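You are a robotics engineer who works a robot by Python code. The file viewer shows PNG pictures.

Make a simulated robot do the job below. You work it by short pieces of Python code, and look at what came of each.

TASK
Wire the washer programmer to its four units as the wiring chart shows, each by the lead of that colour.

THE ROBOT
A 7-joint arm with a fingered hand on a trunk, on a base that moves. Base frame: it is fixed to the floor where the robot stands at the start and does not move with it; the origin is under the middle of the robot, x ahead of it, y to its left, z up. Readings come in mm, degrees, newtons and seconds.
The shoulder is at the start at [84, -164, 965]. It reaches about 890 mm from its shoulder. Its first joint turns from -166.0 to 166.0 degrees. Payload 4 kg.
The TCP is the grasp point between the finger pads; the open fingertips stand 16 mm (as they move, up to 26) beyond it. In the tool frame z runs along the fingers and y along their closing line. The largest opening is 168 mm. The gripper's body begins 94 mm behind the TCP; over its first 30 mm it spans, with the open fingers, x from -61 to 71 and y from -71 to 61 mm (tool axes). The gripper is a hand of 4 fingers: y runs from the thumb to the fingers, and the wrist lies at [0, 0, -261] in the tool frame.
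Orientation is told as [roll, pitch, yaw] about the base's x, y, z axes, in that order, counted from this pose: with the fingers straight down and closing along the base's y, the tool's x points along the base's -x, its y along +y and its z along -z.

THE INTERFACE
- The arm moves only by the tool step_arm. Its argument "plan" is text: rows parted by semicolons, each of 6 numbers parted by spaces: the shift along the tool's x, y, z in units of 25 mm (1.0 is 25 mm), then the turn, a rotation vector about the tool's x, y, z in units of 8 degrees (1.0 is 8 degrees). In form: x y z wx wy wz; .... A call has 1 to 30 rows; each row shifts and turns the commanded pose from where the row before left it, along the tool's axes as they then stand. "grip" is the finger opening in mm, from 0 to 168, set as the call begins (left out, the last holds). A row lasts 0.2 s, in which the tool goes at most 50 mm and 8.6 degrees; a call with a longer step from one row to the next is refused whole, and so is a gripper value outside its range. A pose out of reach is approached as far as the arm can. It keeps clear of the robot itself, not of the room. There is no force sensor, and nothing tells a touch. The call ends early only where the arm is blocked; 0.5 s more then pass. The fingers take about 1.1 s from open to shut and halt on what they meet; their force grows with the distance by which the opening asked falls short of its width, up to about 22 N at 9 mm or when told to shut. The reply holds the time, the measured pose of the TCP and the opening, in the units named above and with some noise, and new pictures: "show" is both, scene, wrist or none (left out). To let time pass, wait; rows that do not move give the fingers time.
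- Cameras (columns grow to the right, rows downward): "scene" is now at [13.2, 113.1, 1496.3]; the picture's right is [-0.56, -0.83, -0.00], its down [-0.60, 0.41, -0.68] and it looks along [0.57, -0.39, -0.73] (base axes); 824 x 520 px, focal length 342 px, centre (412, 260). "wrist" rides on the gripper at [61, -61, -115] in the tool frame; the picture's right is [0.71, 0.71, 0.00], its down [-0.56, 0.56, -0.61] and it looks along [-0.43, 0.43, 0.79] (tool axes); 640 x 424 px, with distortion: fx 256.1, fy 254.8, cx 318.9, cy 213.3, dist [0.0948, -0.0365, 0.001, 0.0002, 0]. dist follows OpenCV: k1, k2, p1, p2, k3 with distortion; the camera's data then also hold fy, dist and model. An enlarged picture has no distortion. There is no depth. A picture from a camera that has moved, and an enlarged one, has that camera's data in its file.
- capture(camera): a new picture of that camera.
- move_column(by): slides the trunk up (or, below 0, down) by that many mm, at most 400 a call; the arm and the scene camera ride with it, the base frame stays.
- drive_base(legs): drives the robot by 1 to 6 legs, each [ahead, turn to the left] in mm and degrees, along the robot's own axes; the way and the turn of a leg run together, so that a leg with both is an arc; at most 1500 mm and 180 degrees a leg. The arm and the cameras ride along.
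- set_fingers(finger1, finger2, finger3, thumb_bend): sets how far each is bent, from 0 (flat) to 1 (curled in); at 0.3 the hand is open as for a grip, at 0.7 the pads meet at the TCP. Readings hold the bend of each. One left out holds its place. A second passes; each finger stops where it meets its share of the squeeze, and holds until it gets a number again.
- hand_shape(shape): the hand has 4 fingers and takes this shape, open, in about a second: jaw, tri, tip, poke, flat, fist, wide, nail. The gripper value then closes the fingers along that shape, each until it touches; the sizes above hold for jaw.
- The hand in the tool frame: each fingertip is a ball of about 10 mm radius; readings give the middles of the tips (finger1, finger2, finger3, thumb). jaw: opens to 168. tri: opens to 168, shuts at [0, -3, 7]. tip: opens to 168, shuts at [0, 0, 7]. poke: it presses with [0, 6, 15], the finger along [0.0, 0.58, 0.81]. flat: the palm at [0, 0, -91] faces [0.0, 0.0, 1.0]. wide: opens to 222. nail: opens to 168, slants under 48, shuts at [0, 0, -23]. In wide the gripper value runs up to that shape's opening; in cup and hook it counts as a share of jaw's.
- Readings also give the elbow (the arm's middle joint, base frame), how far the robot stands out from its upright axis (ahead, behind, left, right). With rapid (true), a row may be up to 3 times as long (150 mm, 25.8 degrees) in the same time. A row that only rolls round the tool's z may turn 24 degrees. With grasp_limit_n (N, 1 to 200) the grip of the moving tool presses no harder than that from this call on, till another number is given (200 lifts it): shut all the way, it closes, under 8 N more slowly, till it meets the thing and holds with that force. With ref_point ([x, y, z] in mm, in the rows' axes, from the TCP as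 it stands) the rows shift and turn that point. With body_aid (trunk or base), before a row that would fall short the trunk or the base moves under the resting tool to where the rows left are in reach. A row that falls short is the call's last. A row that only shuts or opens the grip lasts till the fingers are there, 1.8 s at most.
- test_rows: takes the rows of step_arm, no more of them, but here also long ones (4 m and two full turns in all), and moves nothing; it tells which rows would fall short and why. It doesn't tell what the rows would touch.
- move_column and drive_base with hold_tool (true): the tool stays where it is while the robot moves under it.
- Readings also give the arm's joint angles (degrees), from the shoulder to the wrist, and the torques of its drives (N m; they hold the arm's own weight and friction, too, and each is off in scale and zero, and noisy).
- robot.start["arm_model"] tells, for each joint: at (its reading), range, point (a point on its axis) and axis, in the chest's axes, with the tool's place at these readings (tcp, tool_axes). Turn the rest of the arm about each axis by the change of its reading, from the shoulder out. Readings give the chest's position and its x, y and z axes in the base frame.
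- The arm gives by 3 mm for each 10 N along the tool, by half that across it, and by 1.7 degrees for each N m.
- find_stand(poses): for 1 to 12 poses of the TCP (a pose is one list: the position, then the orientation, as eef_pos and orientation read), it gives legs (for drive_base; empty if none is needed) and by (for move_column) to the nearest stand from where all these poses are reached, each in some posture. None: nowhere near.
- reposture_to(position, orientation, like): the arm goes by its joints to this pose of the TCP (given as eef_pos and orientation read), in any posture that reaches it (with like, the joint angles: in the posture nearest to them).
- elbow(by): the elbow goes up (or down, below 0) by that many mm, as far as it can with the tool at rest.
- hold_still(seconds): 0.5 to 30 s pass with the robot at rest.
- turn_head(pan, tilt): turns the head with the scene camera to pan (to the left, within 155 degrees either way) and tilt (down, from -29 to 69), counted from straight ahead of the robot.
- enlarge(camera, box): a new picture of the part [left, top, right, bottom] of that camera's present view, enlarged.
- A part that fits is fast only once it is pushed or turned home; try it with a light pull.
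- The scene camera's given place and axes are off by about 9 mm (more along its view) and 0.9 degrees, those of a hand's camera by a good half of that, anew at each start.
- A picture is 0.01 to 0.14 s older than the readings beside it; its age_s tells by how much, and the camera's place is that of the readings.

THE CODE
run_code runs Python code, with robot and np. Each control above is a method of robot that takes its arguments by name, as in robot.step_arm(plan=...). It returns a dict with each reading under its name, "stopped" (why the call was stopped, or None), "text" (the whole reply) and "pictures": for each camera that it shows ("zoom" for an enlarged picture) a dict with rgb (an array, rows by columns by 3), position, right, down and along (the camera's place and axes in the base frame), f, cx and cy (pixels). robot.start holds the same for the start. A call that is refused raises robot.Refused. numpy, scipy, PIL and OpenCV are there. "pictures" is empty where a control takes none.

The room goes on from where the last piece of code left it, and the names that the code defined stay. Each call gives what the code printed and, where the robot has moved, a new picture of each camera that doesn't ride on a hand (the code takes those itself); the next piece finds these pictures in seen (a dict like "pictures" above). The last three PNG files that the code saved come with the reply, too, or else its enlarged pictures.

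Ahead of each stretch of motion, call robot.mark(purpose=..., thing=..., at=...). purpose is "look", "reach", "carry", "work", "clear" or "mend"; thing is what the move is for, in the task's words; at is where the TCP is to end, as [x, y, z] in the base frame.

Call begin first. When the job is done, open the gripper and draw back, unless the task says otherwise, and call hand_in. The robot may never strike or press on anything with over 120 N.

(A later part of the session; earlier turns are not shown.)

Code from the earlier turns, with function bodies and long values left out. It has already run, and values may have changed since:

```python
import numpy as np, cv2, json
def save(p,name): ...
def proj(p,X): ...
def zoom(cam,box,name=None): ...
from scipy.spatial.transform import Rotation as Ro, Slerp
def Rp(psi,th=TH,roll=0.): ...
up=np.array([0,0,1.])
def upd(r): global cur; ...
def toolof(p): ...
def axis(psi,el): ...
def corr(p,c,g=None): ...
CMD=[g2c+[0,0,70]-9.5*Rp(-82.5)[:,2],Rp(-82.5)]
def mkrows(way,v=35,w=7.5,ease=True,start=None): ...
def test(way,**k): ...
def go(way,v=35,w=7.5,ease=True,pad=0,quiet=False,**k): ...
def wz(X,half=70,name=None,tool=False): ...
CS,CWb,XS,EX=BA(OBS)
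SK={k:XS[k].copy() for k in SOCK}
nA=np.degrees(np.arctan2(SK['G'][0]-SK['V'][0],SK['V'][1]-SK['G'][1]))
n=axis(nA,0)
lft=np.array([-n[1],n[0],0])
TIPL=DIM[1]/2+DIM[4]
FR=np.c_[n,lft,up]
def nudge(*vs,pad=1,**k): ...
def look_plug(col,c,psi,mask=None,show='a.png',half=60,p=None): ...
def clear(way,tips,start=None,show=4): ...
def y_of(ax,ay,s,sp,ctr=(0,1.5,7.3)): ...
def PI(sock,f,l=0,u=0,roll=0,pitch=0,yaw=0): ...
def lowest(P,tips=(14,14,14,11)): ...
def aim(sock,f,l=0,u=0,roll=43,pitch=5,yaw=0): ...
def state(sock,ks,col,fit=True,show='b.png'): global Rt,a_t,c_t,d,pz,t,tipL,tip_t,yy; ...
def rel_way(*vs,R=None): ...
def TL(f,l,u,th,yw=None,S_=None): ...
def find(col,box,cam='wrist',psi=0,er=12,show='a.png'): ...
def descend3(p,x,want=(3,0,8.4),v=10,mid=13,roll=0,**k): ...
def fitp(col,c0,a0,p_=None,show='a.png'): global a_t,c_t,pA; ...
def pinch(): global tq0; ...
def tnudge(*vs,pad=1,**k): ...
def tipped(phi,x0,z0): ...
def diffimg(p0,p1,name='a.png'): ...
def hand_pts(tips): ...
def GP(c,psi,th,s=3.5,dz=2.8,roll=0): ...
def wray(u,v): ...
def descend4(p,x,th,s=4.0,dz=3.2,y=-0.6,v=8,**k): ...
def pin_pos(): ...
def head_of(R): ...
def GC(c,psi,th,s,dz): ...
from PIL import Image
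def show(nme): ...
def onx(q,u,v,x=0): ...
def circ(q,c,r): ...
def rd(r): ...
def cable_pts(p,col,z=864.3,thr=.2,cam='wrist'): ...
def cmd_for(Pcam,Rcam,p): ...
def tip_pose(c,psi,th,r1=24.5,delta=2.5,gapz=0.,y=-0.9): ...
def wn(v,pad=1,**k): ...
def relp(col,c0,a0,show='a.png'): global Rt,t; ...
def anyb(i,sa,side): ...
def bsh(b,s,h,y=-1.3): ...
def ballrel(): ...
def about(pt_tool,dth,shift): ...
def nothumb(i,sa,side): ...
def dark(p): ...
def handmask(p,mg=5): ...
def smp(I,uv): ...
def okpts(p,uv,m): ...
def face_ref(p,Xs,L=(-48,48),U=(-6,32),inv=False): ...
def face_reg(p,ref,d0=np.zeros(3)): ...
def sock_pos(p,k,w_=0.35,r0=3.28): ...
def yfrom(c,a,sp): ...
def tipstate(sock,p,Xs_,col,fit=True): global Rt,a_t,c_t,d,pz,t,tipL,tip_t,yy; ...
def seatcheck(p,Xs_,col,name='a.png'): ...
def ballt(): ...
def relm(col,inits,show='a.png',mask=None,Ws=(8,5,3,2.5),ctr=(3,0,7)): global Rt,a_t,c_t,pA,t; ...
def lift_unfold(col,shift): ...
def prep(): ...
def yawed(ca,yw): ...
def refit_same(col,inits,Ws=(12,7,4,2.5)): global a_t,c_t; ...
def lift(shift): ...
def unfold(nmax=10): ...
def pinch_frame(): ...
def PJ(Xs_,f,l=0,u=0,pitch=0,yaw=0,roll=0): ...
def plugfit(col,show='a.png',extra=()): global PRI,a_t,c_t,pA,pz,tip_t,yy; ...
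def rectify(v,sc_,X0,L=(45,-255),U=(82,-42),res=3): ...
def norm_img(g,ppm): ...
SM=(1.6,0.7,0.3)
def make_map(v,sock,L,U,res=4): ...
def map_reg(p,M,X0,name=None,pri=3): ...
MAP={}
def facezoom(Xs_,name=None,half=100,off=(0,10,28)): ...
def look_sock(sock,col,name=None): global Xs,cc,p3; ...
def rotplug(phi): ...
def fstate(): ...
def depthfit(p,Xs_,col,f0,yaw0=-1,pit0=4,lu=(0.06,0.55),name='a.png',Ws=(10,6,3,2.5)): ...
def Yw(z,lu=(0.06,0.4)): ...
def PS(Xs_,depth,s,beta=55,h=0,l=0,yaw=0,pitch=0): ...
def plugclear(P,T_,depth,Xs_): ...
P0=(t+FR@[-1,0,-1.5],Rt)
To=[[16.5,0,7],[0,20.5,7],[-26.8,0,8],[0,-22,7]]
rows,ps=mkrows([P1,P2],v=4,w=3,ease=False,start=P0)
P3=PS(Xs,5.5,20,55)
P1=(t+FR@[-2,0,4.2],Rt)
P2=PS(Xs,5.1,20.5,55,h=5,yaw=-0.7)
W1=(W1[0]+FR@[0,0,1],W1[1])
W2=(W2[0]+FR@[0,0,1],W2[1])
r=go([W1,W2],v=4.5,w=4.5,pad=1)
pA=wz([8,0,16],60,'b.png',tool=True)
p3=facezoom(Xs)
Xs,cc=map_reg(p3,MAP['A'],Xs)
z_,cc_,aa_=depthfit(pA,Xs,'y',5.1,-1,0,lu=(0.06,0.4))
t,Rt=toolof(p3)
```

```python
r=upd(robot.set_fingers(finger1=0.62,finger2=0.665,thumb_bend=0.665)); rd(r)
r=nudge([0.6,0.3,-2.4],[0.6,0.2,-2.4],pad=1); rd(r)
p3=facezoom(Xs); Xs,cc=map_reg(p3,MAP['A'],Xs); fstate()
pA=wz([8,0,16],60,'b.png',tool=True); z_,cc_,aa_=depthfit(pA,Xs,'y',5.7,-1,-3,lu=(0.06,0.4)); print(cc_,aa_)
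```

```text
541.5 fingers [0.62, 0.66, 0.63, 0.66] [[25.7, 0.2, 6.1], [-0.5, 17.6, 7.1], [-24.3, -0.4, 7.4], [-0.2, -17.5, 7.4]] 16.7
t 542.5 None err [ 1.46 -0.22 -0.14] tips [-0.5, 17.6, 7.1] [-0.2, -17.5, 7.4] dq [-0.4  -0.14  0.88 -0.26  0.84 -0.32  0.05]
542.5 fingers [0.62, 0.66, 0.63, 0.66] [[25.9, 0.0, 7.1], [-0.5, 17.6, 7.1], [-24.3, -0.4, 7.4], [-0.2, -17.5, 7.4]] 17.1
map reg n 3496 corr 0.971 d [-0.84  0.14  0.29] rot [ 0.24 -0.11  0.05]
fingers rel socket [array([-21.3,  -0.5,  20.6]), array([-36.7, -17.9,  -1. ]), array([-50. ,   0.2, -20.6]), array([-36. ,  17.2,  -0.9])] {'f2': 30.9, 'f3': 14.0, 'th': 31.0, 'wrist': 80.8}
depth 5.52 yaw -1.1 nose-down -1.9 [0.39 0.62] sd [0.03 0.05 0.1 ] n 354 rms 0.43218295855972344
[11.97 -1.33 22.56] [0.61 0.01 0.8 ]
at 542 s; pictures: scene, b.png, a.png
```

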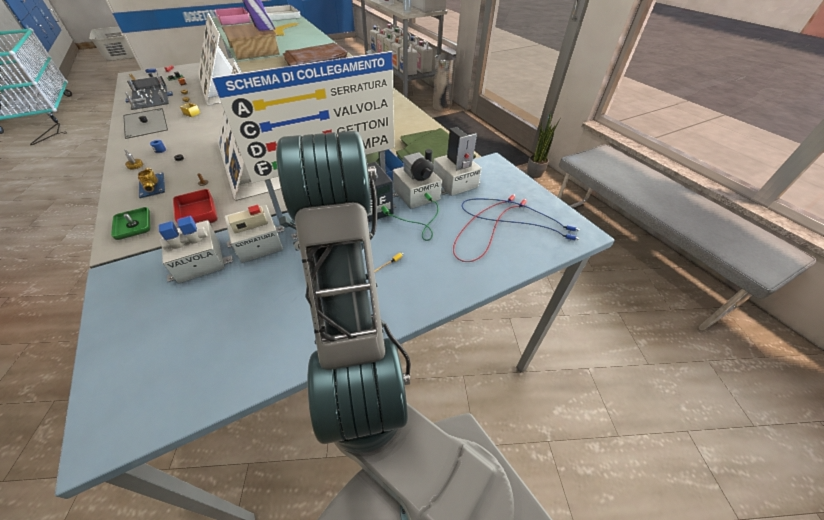

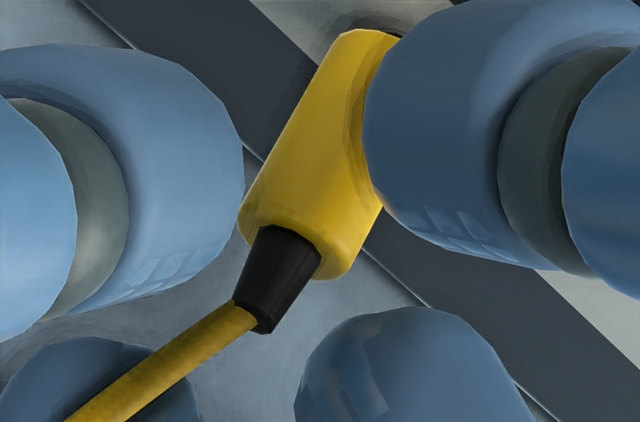

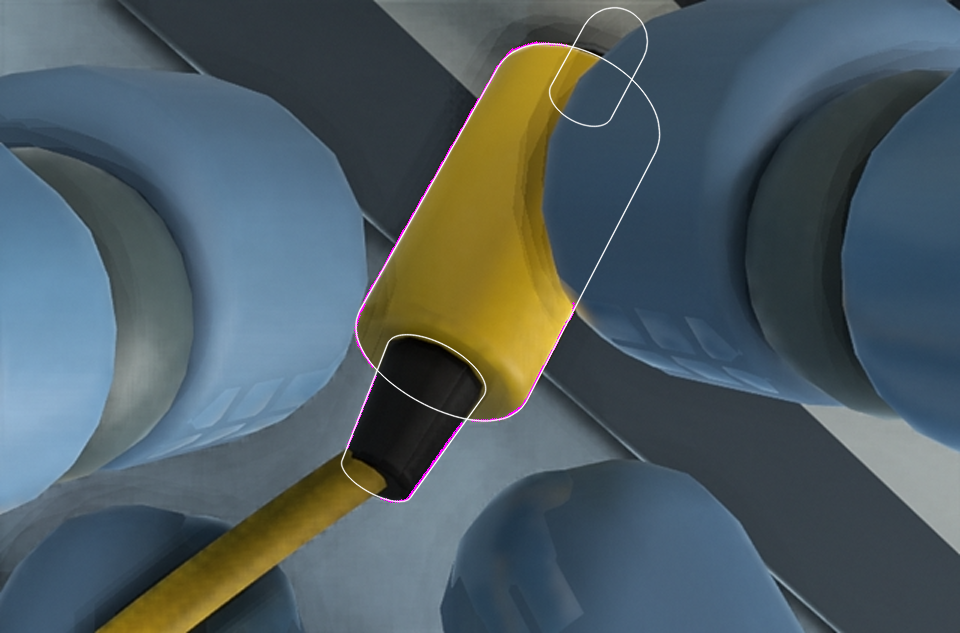

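```python
robot.mark(purpose='work',thing='yellow plug into socket A',at=[float(v) for v in CMD[0]+4*n])
tq0=np.array(cur['joint torques'])
r=upd(robot.set_fingers(finger2=0.715,thumb_bend=0.715)); rd(r)
def st(sock,col,f0,lu=(0.3,0.8),pt=(8,0,16)):
    global p3,Xs,cc,pA,z_,cc_,aa_
    p3=facezoom(Xs); Xs,cc=map_reg(p3,MAP[sock],Xs); fstate()
    pA=wz(list(pt),60,tool=True); z_,cc_,aa_=depthfit(pA,Xs,col,f0,-1,-1,lu=lu,Ws=(14,8,4,2.5)); print('in tool',cc_,aa_)
    print('dq',np.array(cur['joint torques'])-tq0,'err',FR.T@(np.array(cur['eef_pos'])-CMD[0]))
st('A','y',5.6)
```

```text
543.7 fingers [0.62, 0.69, 0.63, 0.72] [[25.9, 0.0, 7.1], [-0.1, 10.9, 8.1], [-24.3, -0.4, 7.4], [0.1, -8.2, 5.6]] 12.5
map reg n 3533 corr 0.973 d [ 0.01 -0.39 -0.09] rot [ 0.26 -0.08  0.01]
fingers rel socket [array([-21.4,  -0.6,  20.7]), array([-35.7, -11.3,  -1.1]), array([-50.2,   0.1, -20.4]), array([-37.5,   7.8,   0.5])] {'f2': 30.9, 'f3': 14.0, 'th': 31.0, 'wrist': 80.8}
depth 6.62 yaw -1.7 nose-down 4.2 [-1.19 -2.71] sd [0.06 0.08 0.14] n 202 rms 0.6285621830518221
in tool [12.16 -0.36 24.01] [0.52 0.02 0.86]
dq [-0.12 -0.54  0.22 -0.33 -0.15  0.04  0.  ] err [ 2.53 -0.92 -0.14]
at 544 s; pictures: scene, a.png
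```

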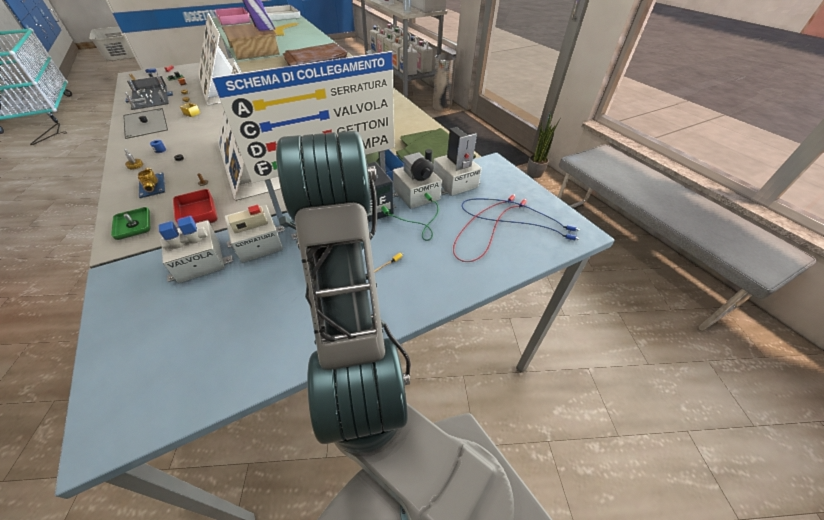

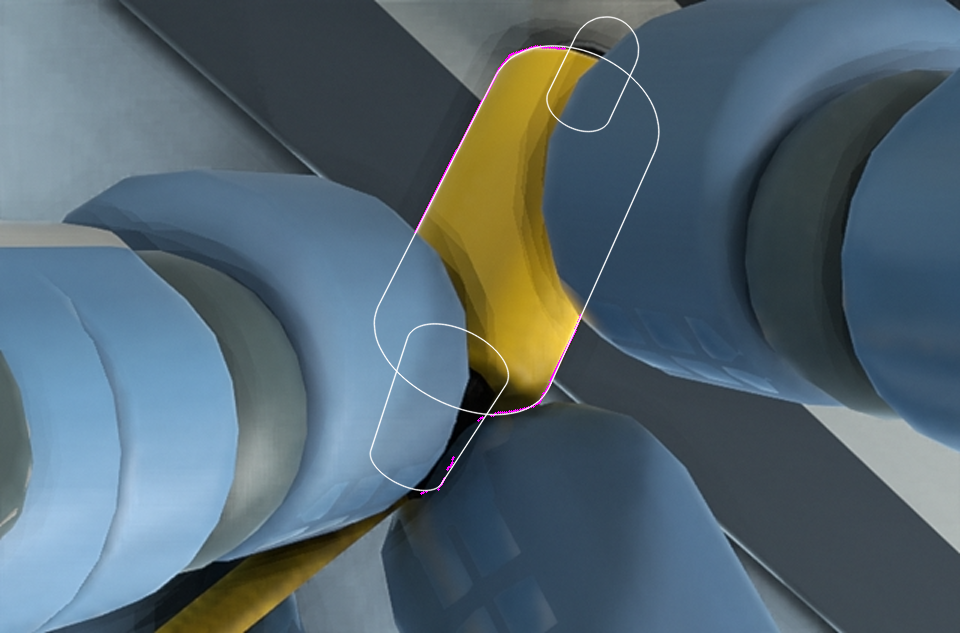

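```python
r=nudge([3,1.0,0.2],[4,0.2,0.2],[4,0,0.2],pad=1); rd(r)
st('A','y',7.5,lu=(0.06,0.4))
seatcheck(pA,Xs,'y','b.png')
```

```text
t 545.0 None err [-4.4   1.49 -0.14] tips [-0.4, 10.9, 7.2] [-0.4, -9.1, 6.5] dq [ 0.23 -1.18 -1.78 -4.45 -0.69 -1.52  0.  ]
545.0 fingers [0.62, 0.69, 0.63, 0.7] [[25.9, 0.0, 7.1], [-0.4, 10.9, 7.2], [-24.3, -0.4, 7.4], [-0.4, -9.1, 6.5]] 12.5
map reg n 2650 corr 0.964 d [ 0.51 -0.76 -1.06] rot [ 0.29 -0.07 -0.13]
fingers rel socket [array([-16.3,   1.5,  20. ]), array([-31.7,  -9.1,  -1.5]), array([-45.4,   2.4, -20.9]), array([-32.1,  10.9,  -1. ])] {'f2': 29.3, 'f3': 12.9, 'th': 29.4, 'wrist': 80.1}
depth 8.81 yaw -2.2 nose-down -3.8 [0.01 0.48] sd [0.05 0.1  0.18] n 189 rms 0.5778401346387063
in tool [10.94  0.66 21.52] [0.64 0.03 0.77]
dq [ 0.23 -1.18 -1.78 -4.45 -0.69 -1.52  0.  ] err [-4.4   1.49 -0.14]
efit [782.   -92.92 853.01  -9.71   0.  ] sd [7.26 5.35 9.61 0.24 0.15] res 0.12 [[67, 0, 0]]
body offset from fully seated (fwd,left,up) [-0.11  0.59 -0.  ]  free fit [ 38.54 -21.99 -48.28]
at 545 s; pictures: scene, a.png, b.png
```

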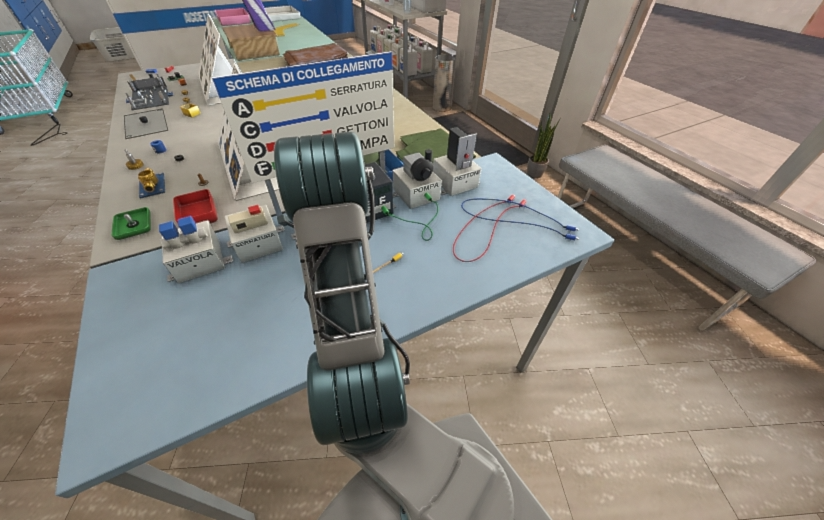

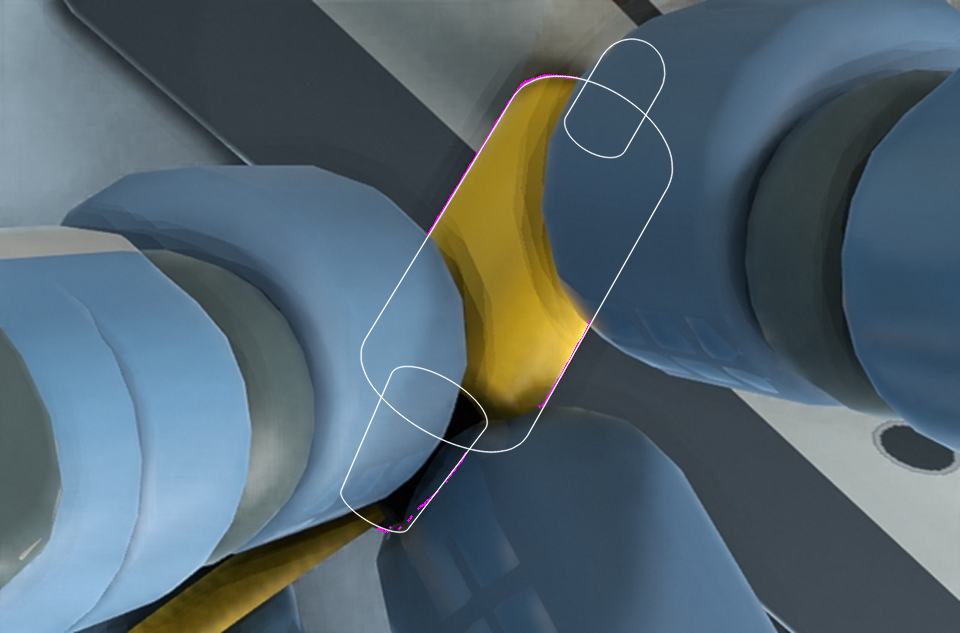

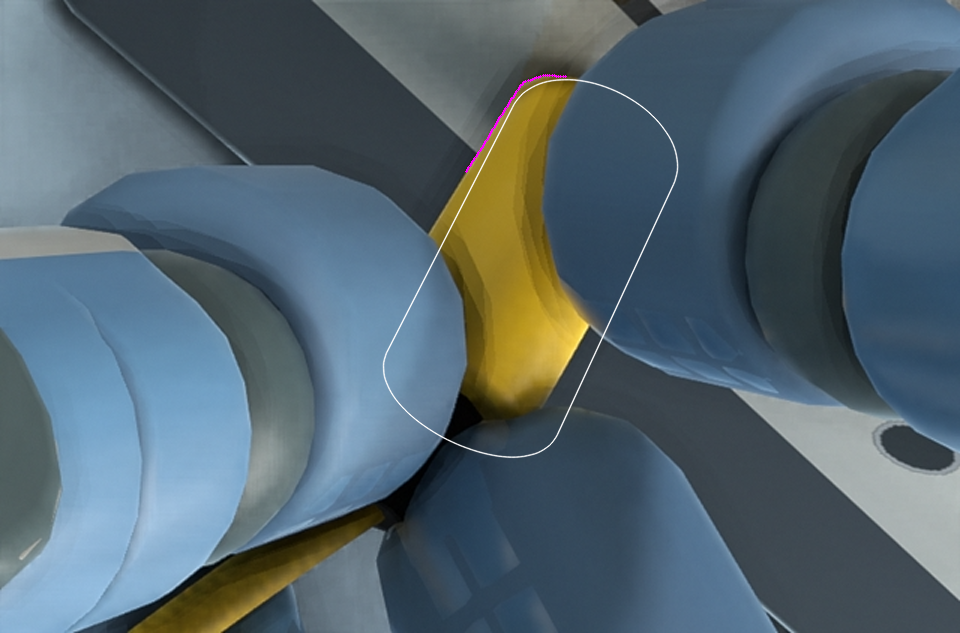

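```python
r=nudge([3.5,-1.3,1.0],pad=1); rd(r)
st('A','y',9,lu=(0.06,0.4))
r=nudge([-7,0,0],[-7,0,0],pad=1); rd(r)
st('A','y',9,lu=(0.06,0.4))
seatcheck(pA,Xs,'y','b.png')
```

```text
t 545.8 None err [-6.03  1.16 -0.34] tips [-0.3, 11.5, 6.5] [-0.4, -9.1, 6.5] dq [ 1.15 -1.49 -2.69 -6.6  -0.85 -2.36 -0.06]
545.8 fingers [0.62, 0.69, 0.63, 0.7] [[25.9, 0.0, 7.1], [-0.3, 11.5, 6.5], [-24.3, -0.4, 7.4], [-0.4, -9.1, 6.5]] 12.6
map reg n 2555 corr 0.959 d [-0.36  0.54  0.21] rot [ 0.32 -0.01 -0.11]
fingers rel socket [array([-15.2,   0.8,  21.1]), array([-31.1, -10.5,   0.2]), array([-44.5,   1.6, -19.6]), array([-31.1,  10.1,   0.2])] {'f2': 30.7, 'f3': 14.6, 'th': 30.8, 'wrist': 81.9}
depth 9.37 yaw -1.3 nose-down -1.1 [-0.01  0.  ] sd [0.04 0.1  0.16] n 184 rms 0.4923391993168269
in tool [10.17  0.34 21.4 ] [0.6  0.02 0.8 ]
dq [ 1.15 -1.49 -2.69 -6.6  -0.85 -2.36 -0.06] err [-6.03  1.16 -0.34]
t 547.0 None err [3.59 0.74 2.16] tips [-0.1, 10.6, 8.4] [-0.5, -9.4, 5.3] dq [-0.11  0.06  0.29  1.34 -0.15  0.54 -0.03]
547.0 fingers [0.62, 0.69, 0.63, 0.69] [[25.9, 0.0, 7.1], [-0.1, 10.6, 8.4], [-24.3, -0.4, 7.4], [-0.5, -9.4, 5.3]] 13.4
map reg n 3131 corr 0.967 d [ 0.04 -0.52  0.67] rot [ 0.35 -0.01  0.03]
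fingers rel socket [array([-18.9,  -0.4,  23.6]), array([-32.9, -10.8,   1.6]), array([-47.6,   0.4, -17.6]), array([-35.5,   9.2,   3.1])] {'f2': 33.6, 'f3': 16.5, 'th': 33.7, 'wrist': 83.3}
depth 10.19 yaw -3.6 nose-down 4.3 [-1.1 -2.2] sd [0.06 0.09 0.15] n 189 rms 0.5587979618389103
in tool [10.57 -0.72 26.45] [0.51 0.05 0.86]
dq [-0.11  0.06  0.29  1.34 -0.15  0.54 -0.03] err [3.59 0.74 2.16]
efit [764.46 -79.58 878.46  -7.42   0.  ] sd [5.92 4.09 7.66 0.19 0.15] res 0.12 [[78, 0, 0]]
body offset from fully seated (fwd,left,up) [ 0.67  0.17 -0.  ]  free fit [ 20.1  -10.43 -23.71]
at 547 s; pictures: scene, a.png, b.png
```

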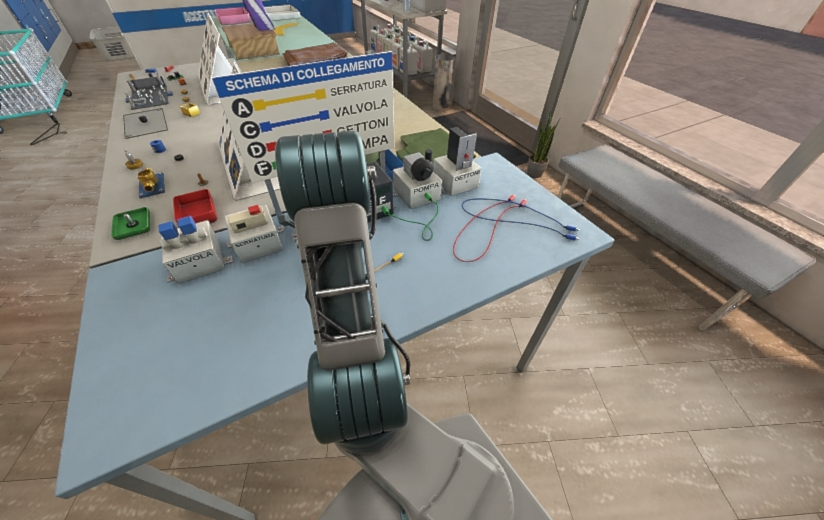

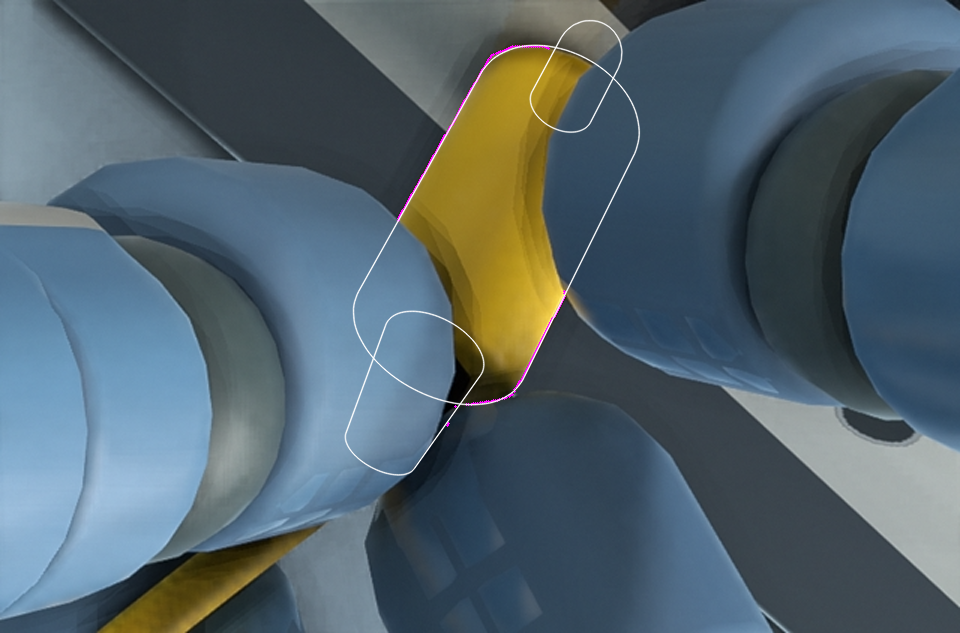

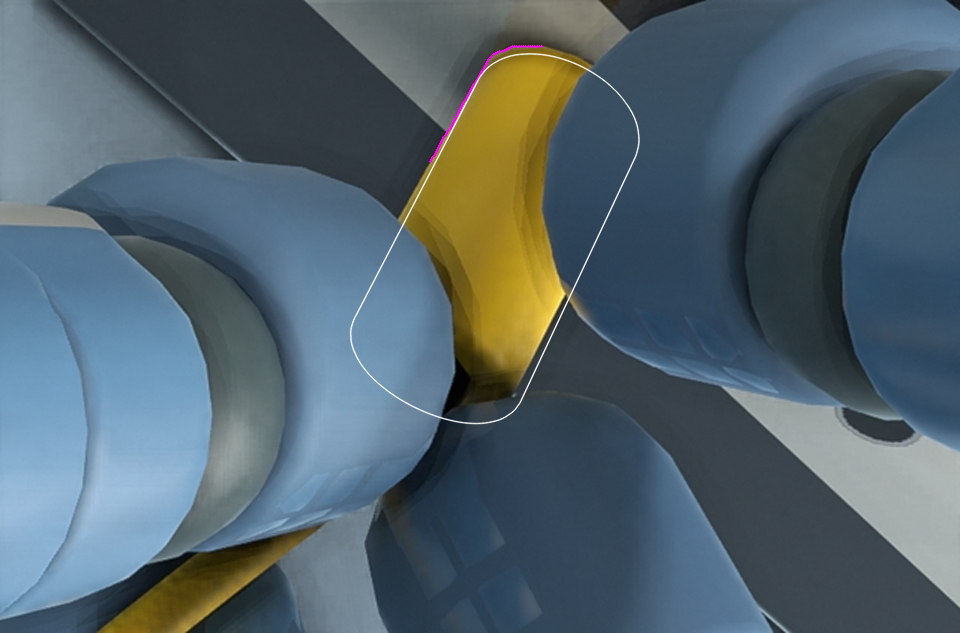

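```python
robot.mark(purpose='clear',thing='yellow plug in socket A',at=[float(v) for v in CMD[0]-60*n])
r=upd(robot.set_fingers(finger1=0.60,finger2=0.60,thumb_bend=0.58)); rd(r)
w=robot.capture(camera='wrist')['pictures']['wrist']; save(w,'a.png')
p3=facezoom(Xs); Xs,cc=map_reg(p3,MAP['A'],Xs); fstate()
pA=wz([8,0,16],60,tool=True); z_,cc_,aa_=depthfit(pA,Xs,'y',9,-1,-1,lu=(0.06,0.4),name='b.png',Ws=(14,8,4,2.5))
zs=zoom('scene',[360,225,430,285],'c.png')
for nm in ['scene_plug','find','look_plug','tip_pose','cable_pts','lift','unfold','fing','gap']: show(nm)
```

```text
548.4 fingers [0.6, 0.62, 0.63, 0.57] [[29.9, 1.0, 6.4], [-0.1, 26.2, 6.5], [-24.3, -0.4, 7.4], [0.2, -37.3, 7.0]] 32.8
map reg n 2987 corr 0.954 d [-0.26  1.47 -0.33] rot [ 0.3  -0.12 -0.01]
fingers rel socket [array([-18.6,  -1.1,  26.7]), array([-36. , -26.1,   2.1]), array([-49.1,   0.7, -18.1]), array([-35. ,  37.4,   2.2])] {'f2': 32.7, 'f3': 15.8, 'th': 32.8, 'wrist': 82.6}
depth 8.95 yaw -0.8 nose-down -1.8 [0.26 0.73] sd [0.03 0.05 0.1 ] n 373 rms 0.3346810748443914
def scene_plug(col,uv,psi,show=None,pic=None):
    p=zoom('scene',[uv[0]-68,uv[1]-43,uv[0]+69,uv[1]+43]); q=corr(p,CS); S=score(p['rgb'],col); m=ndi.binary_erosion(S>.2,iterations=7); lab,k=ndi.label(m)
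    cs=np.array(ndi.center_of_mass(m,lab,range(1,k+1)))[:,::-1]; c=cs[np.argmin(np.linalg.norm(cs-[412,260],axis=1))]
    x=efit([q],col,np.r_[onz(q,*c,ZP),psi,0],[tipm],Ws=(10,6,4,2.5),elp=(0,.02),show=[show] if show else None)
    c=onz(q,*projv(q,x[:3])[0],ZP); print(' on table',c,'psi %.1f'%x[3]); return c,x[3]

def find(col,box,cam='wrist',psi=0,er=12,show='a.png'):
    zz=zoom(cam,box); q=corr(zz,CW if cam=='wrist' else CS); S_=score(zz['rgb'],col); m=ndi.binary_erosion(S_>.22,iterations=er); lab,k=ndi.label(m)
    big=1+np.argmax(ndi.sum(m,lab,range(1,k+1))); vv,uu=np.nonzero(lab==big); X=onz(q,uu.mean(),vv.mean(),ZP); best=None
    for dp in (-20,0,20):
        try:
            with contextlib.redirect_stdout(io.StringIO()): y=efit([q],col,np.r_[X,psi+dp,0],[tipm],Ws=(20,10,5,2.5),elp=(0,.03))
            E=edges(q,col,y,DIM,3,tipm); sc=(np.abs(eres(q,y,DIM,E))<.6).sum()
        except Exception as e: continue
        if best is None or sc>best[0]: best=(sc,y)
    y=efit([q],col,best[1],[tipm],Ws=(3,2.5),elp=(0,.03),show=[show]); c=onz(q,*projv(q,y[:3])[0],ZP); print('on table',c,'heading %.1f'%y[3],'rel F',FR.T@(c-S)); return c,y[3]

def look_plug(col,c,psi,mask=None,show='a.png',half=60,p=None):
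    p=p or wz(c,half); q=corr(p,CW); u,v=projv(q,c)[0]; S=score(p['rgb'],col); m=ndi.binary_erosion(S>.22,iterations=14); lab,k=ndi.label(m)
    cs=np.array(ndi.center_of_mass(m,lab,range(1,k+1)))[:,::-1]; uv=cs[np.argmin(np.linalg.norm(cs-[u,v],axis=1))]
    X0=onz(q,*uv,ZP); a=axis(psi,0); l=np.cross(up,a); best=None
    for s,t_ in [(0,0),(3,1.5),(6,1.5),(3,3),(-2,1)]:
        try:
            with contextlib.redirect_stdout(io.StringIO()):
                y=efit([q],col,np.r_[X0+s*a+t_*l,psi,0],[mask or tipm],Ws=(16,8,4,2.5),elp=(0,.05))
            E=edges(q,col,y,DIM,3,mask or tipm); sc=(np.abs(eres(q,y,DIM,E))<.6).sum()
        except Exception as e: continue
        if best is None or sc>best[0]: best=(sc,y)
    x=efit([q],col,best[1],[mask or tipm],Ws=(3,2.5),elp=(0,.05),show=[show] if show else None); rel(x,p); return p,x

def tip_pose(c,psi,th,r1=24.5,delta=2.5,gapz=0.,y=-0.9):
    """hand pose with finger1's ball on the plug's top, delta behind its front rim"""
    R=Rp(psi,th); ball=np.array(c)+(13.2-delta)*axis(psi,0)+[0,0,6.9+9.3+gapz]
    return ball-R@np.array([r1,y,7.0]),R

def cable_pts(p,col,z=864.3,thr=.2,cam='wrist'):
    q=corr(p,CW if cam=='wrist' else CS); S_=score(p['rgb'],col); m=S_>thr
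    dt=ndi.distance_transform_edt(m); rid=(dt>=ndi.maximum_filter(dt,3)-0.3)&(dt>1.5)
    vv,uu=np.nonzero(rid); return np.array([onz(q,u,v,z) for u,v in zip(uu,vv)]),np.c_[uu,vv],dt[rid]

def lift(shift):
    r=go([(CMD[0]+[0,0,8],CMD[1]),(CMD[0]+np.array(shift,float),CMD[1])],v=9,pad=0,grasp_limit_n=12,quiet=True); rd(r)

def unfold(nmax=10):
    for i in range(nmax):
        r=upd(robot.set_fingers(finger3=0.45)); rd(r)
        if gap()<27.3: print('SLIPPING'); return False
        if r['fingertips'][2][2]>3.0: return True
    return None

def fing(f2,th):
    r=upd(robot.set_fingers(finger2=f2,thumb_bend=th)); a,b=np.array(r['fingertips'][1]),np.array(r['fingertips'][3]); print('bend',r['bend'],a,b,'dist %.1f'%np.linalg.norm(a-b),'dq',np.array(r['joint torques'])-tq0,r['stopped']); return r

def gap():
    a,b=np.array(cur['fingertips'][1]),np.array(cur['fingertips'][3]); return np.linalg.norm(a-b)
at 548 s; pictures: scene, a.png, b.png, c.png
```

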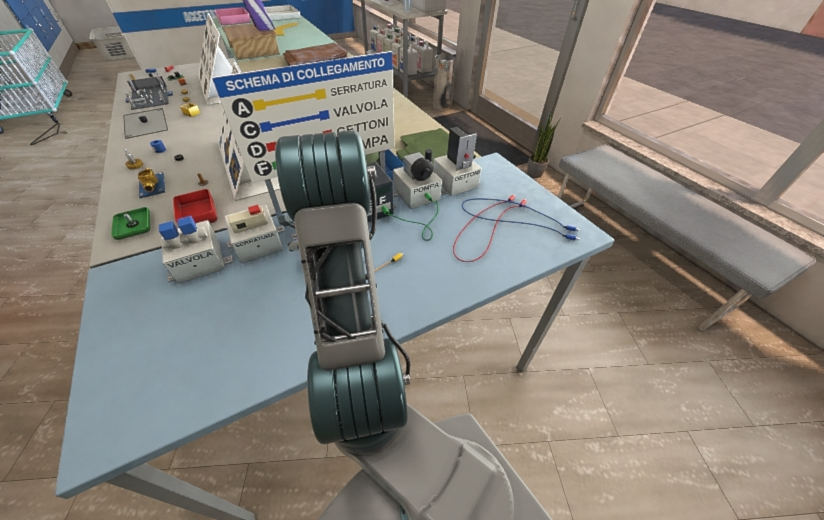

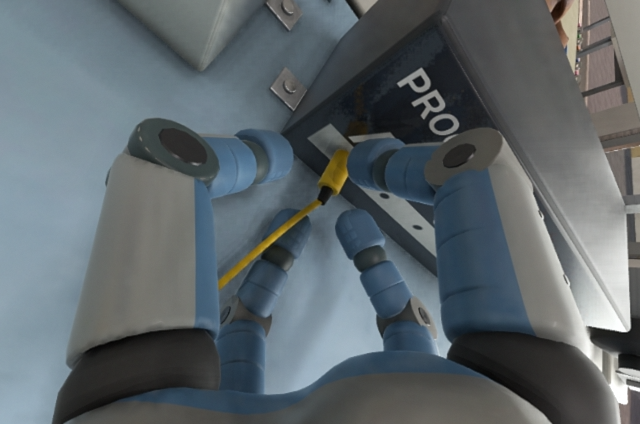

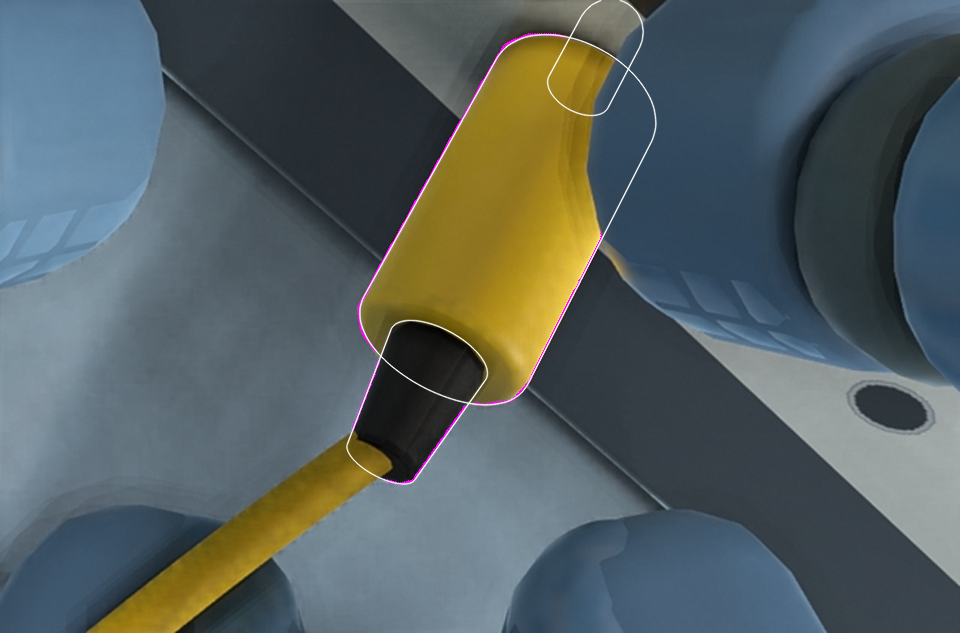

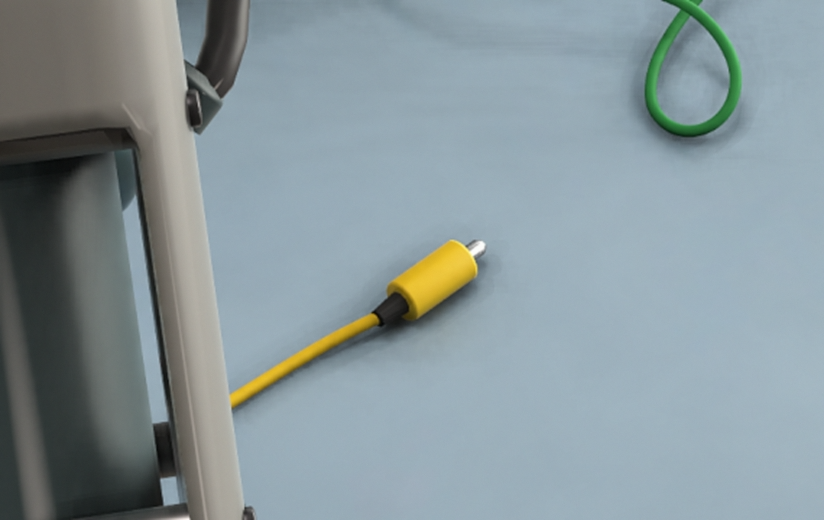

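```python
cy2,hy2=find('y',[360,225,430,285],cam='scene',psi=-70,er=10,show='a.png')
print(cy2,hy2)
H=tip_pose(cy2,hy2,19.5,r1=23.7,delta=4.5,gapz=20)
Wa=(CMD[0]+FR@[-38,-3,2],CMD[1]); Wb=(CMD[0]+FR@[-70,-35,35],CMD[1])
clear([Wa,Wb],(30,26,24,37))
test([Wa,Wb,H,tip_pose(cy2,hy2,19.3,r1=24.3,delta=5,gapz=-0.5)],v=30,w=7)
print(cur['joint angles'],cur['chest position'])
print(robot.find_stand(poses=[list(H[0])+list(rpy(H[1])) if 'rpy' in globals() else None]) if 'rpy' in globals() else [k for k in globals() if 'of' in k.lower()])
```

```text
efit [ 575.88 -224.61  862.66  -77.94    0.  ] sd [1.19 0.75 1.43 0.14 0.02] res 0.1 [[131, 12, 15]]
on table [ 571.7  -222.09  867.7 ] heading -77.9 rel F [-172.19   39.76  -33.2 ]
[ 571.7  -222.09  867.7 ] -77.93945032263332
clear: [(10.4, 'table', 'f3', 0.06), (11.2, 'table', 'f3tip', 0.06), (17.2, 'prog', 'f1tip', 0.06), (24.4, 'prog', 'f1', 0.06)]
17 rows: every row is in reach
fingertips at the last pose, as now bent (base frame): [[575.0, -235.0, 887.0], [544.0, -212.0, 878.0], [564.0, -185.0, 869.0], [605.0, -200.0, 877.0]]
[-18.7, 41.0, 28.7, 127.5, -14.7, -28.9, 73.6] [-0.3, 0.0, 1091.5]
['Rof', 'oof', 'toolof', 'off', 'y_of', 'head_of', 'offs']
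at 548 s; pictures: scene, a.png
```

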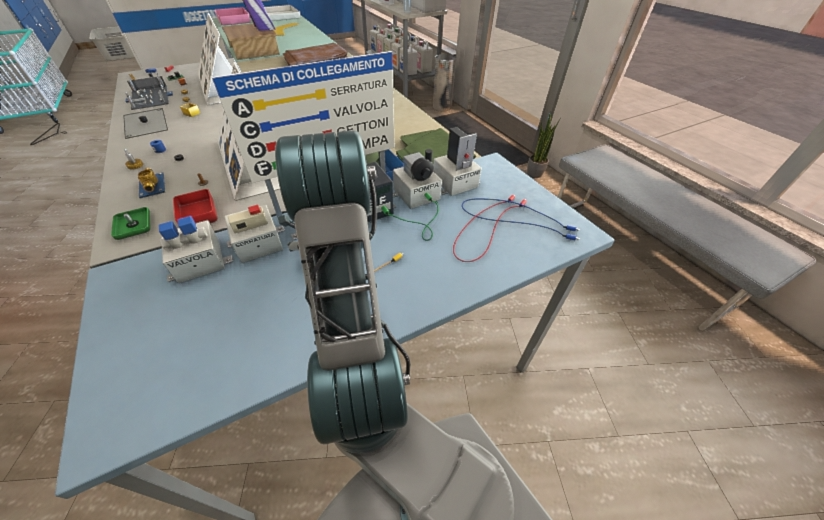

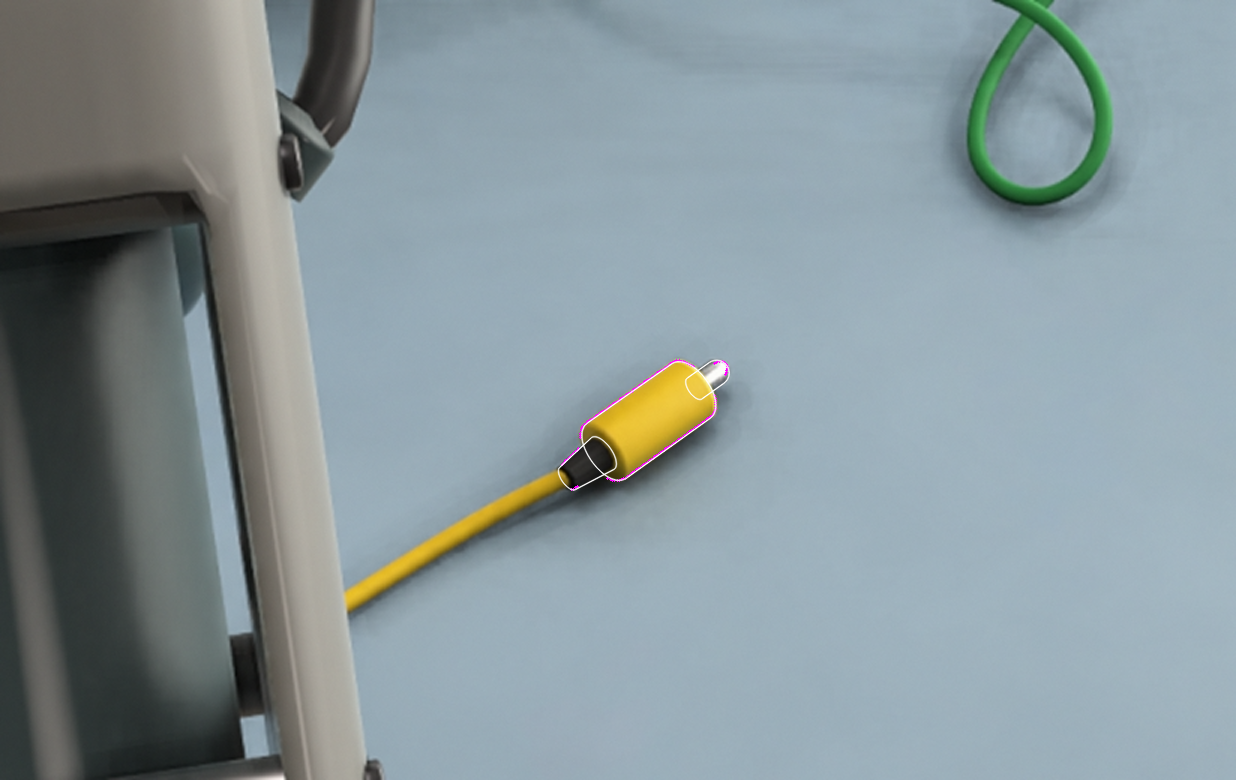

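```python
sc_=robot.capture(camera='scene')['pictures']['scene']
ZS={}
for k in 'SVG':
    u,v=proj(corr(sc_,CS),SK[k]+[0,0,8]); print(k,u,v)
    ZS[k]=zoom('scene',[u-45,v-28,u+45,v+29])
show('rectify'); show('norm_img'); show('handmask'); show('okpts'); print(SM)
ims=[]
for k in 'SVG':
    ims.append(rectify(ZS[k],True,SK[k],(65,-65),(45,-42),4))
Image.fromarray(np.vstack(ims).astype(np.uint8)).save('a.png')
```

```text
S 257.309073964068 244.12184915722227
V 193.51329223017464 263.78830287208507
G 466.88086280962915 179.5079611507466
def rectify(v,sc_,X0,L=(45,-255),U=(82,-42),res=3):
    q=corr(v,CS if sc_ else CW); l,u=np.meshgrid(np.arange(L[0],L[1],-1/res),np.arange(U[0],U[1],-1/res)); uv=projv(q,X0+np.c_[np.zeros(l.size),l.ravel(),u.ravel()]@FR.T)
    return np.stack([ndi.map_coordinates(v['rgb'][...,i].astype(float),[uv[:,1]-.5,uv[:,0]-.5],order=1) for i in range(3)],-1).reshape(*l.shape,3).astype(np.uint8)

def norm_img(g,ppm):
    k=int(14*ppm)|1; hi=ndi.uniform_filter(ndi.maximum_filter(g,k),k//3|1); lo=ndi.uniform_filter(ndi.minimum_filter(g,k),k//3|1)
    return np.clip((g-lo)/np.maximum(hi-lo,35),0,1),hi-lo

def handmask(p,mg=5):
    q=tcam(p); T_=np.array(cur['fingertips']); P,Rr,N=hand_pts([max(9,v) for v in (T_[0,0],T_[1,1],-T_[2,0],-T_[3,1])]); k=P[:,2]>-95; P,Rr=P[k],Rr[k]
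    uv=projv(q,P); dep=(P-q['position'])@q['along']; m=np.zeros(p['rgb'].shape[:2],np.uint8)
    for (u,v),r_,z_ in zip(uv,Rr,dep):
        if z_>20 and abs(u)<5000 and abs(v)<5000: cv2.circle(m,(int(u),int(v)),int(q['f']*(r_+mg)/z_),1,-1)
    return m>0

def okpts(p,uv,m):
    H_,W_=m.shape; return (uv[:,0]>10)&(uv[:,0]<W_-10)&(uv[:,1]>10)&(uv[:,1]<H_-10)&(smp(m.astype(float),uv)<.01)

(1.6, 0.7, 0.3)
at 548 s; pictures: a.png
```

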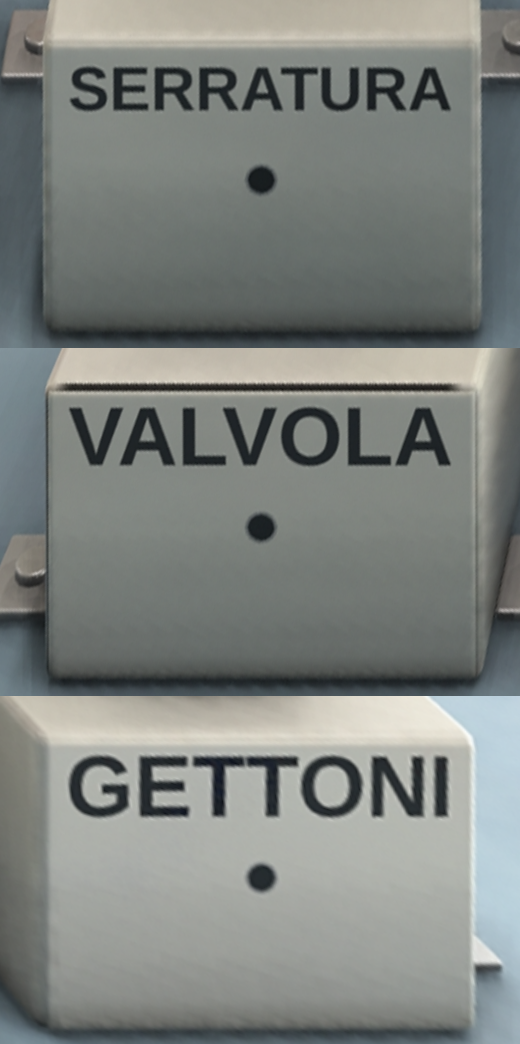

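```python
for k in 'SVG': MAP[k]=make_map(ZS[k],k,(-51,51),(-9,32))
Wb=(CMD[0]+FR@[-75,-42,30],Rp(nA-12,48))
clear([Wa,Wb],(30,26,24,37))
robot.mark(purpose='clear',thing='yellow plug in socket A',at=[float(v) for v in Wb[0]])
r=go([Wa,Wb],v=16,w=5)
w=robot.capture(camera='wrist')['pictures']['wrist']; save(w,'a.png')
p3=facezoom(Xs,half=80); Xs,cc=map_reg(p3,MAP['A'],Xs); seatcheck(p3,Xs,'y','b.png')
```

```text
map S socket at [-0.2   0.08] points 5149
map V socket at [-0.15  0.21] points 5143
map G socket at [-0.26 -0.37] points 5905
clear: [(10.4, 'table', 'f3', 0.06), (11.2, 'table', 'f3tip', 0.06), (17.2, 'prog', 'f1tip', 0.06), (24.4, 'prog', 'f1', 0.06)]
t 550.5 err [1.66 1.13 1.36] [ 0.06 -0.02  0.13] q [-22.7, 48.2, 11.6, 138.0, -5.9, -17.2, 83.3] 
 bend [0.6, 0.6, 0.63, 0.57] tips [0.3, 30.8, 6.6] [0.2, -37.3, 7.0] chest z 1091.5
map reg n 5644 corr 0.910 d [ 0.9  -0.44 -0.26] rot [ 0.06 -0.11 -0.05]
efit [745.62 -65.64 902.78  -6.76   0.02] sd [0.22 0.06 0.22 0.14 0.15] res 0.13 [[140, 0, 0]]
body offset from fully seated (fwd,left,up) [-0.64  0.44  1.2 ]  free fit [-0.64  0.59  1.2 ]
at 550 s; pictures: scene, a.png, b.png
```

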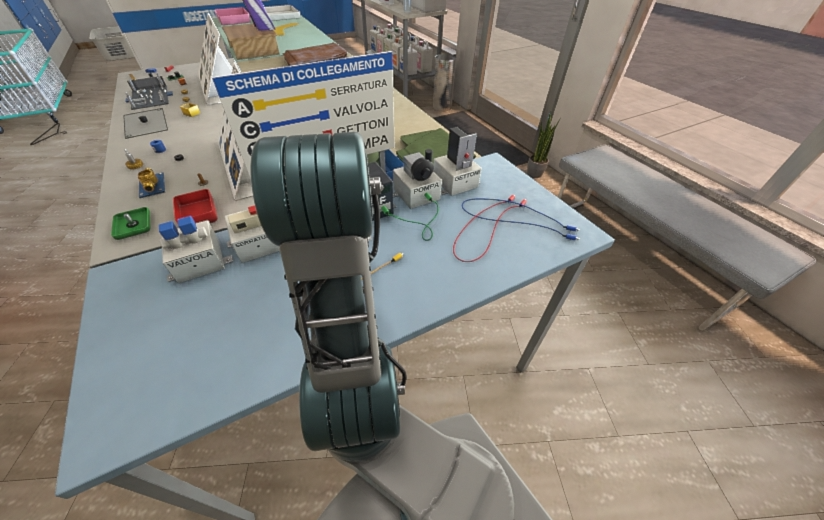

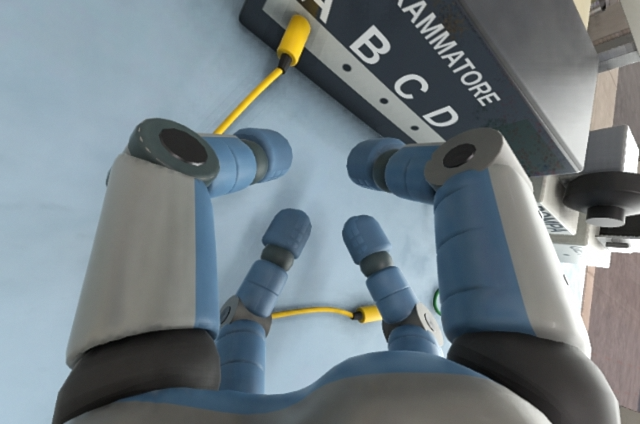

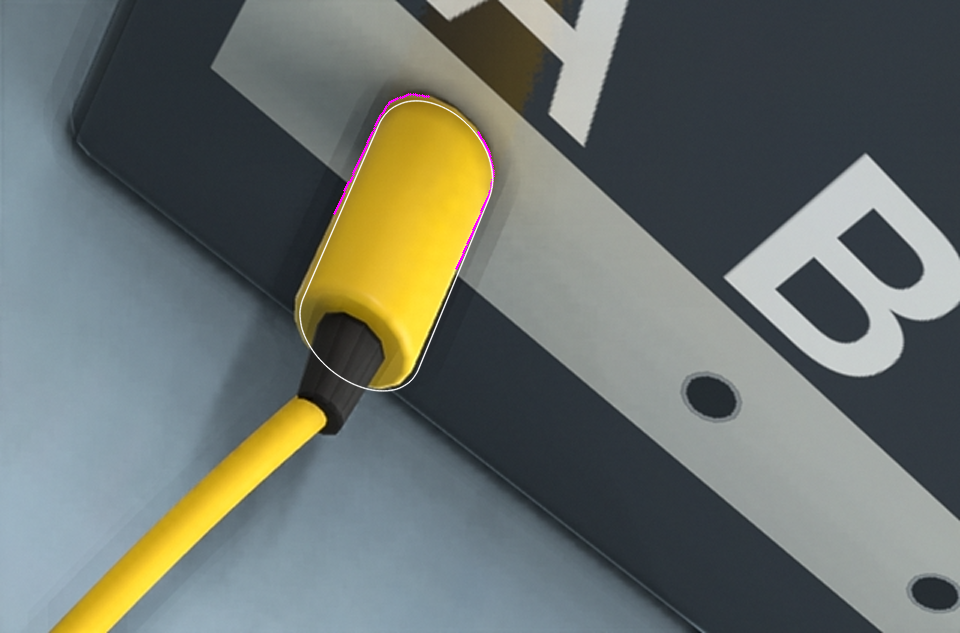

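```python
H=tip_pose(cy2,hy2,19.5,r1=23.7,delta=4.5,gapz=20)
robot.mark(purpose='reach',thing='second yellow plug',at=[float(v) for v in H[0]])
prep()
mid=(H[0]*0.6+CMD[0]*0.4+[0,0,22],Slerp([0,1],Ro.from_matrix([CMD[1],H[1]]))([0.6]).as_matrix()[0])
clear([mid,H],(57,57,-1,18))
r=go([mid,H],v=18,w=6,pad=1); rd(r)
p,x=look_plug('y',cy2,hy2)
```

```text
551.4 poke [0.73, 0.73, 0.73, 0.7] [[20.9, -0.2, -25.2], [-0.1, 20.6, -24.5], [-19.5, 0.3, -25.9], [0.0, -1.0, 6.9]] 0.1
552.6 fingers [0.64, 0.64, 0.73, 0.66] [[28.8, -0.1, -11.8], [0.3, 30.2, -11.9], [-19.5, 0.3, -25.9], [0.2, -18.3, 7.6]] 24.3
clear: [(25.2, 'table', 'f2tip', 1.0), (39.3, 'table', 'th', 1.0), (68.6, 'prog', 'f1tip', 0.03), (78.6, 'prog', 'f1', 0.03)]
t 555.8 err [2.42 0.86 0.61] [-0.25  0.23 -0.06] q [-20.0, 44.7, 25.8, 106.3, 19.5, 34.5, 130.8] 
 bend [0.47, 0.47, 0.73, 0.66] tips [0.1, 57.0, 7.8] [0.2, -18.3, 7.6] chest z 1091.5
555.8 fingers [0.47, 0.47, 0.73, 0.66] [[58.2, 0.0, 6.0], [0.1, 57.0, 7.8], [-19.5, 0.3, -25.9], [0.2, -18.3, 7.6]] 45.5
efit [ 574.63 -221.06  872.05  -77.85    0.  ] sd [0.04 0.02 0.12 0.05 0.03] res 0.04 [[249, 39, 0]]
 in tool [ 2.28 -2.37 36.36] axis [ 0.94 -0.    0.34] fwd 22.4 up -19.2
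at 556 s; pictures: scene, a.png
```

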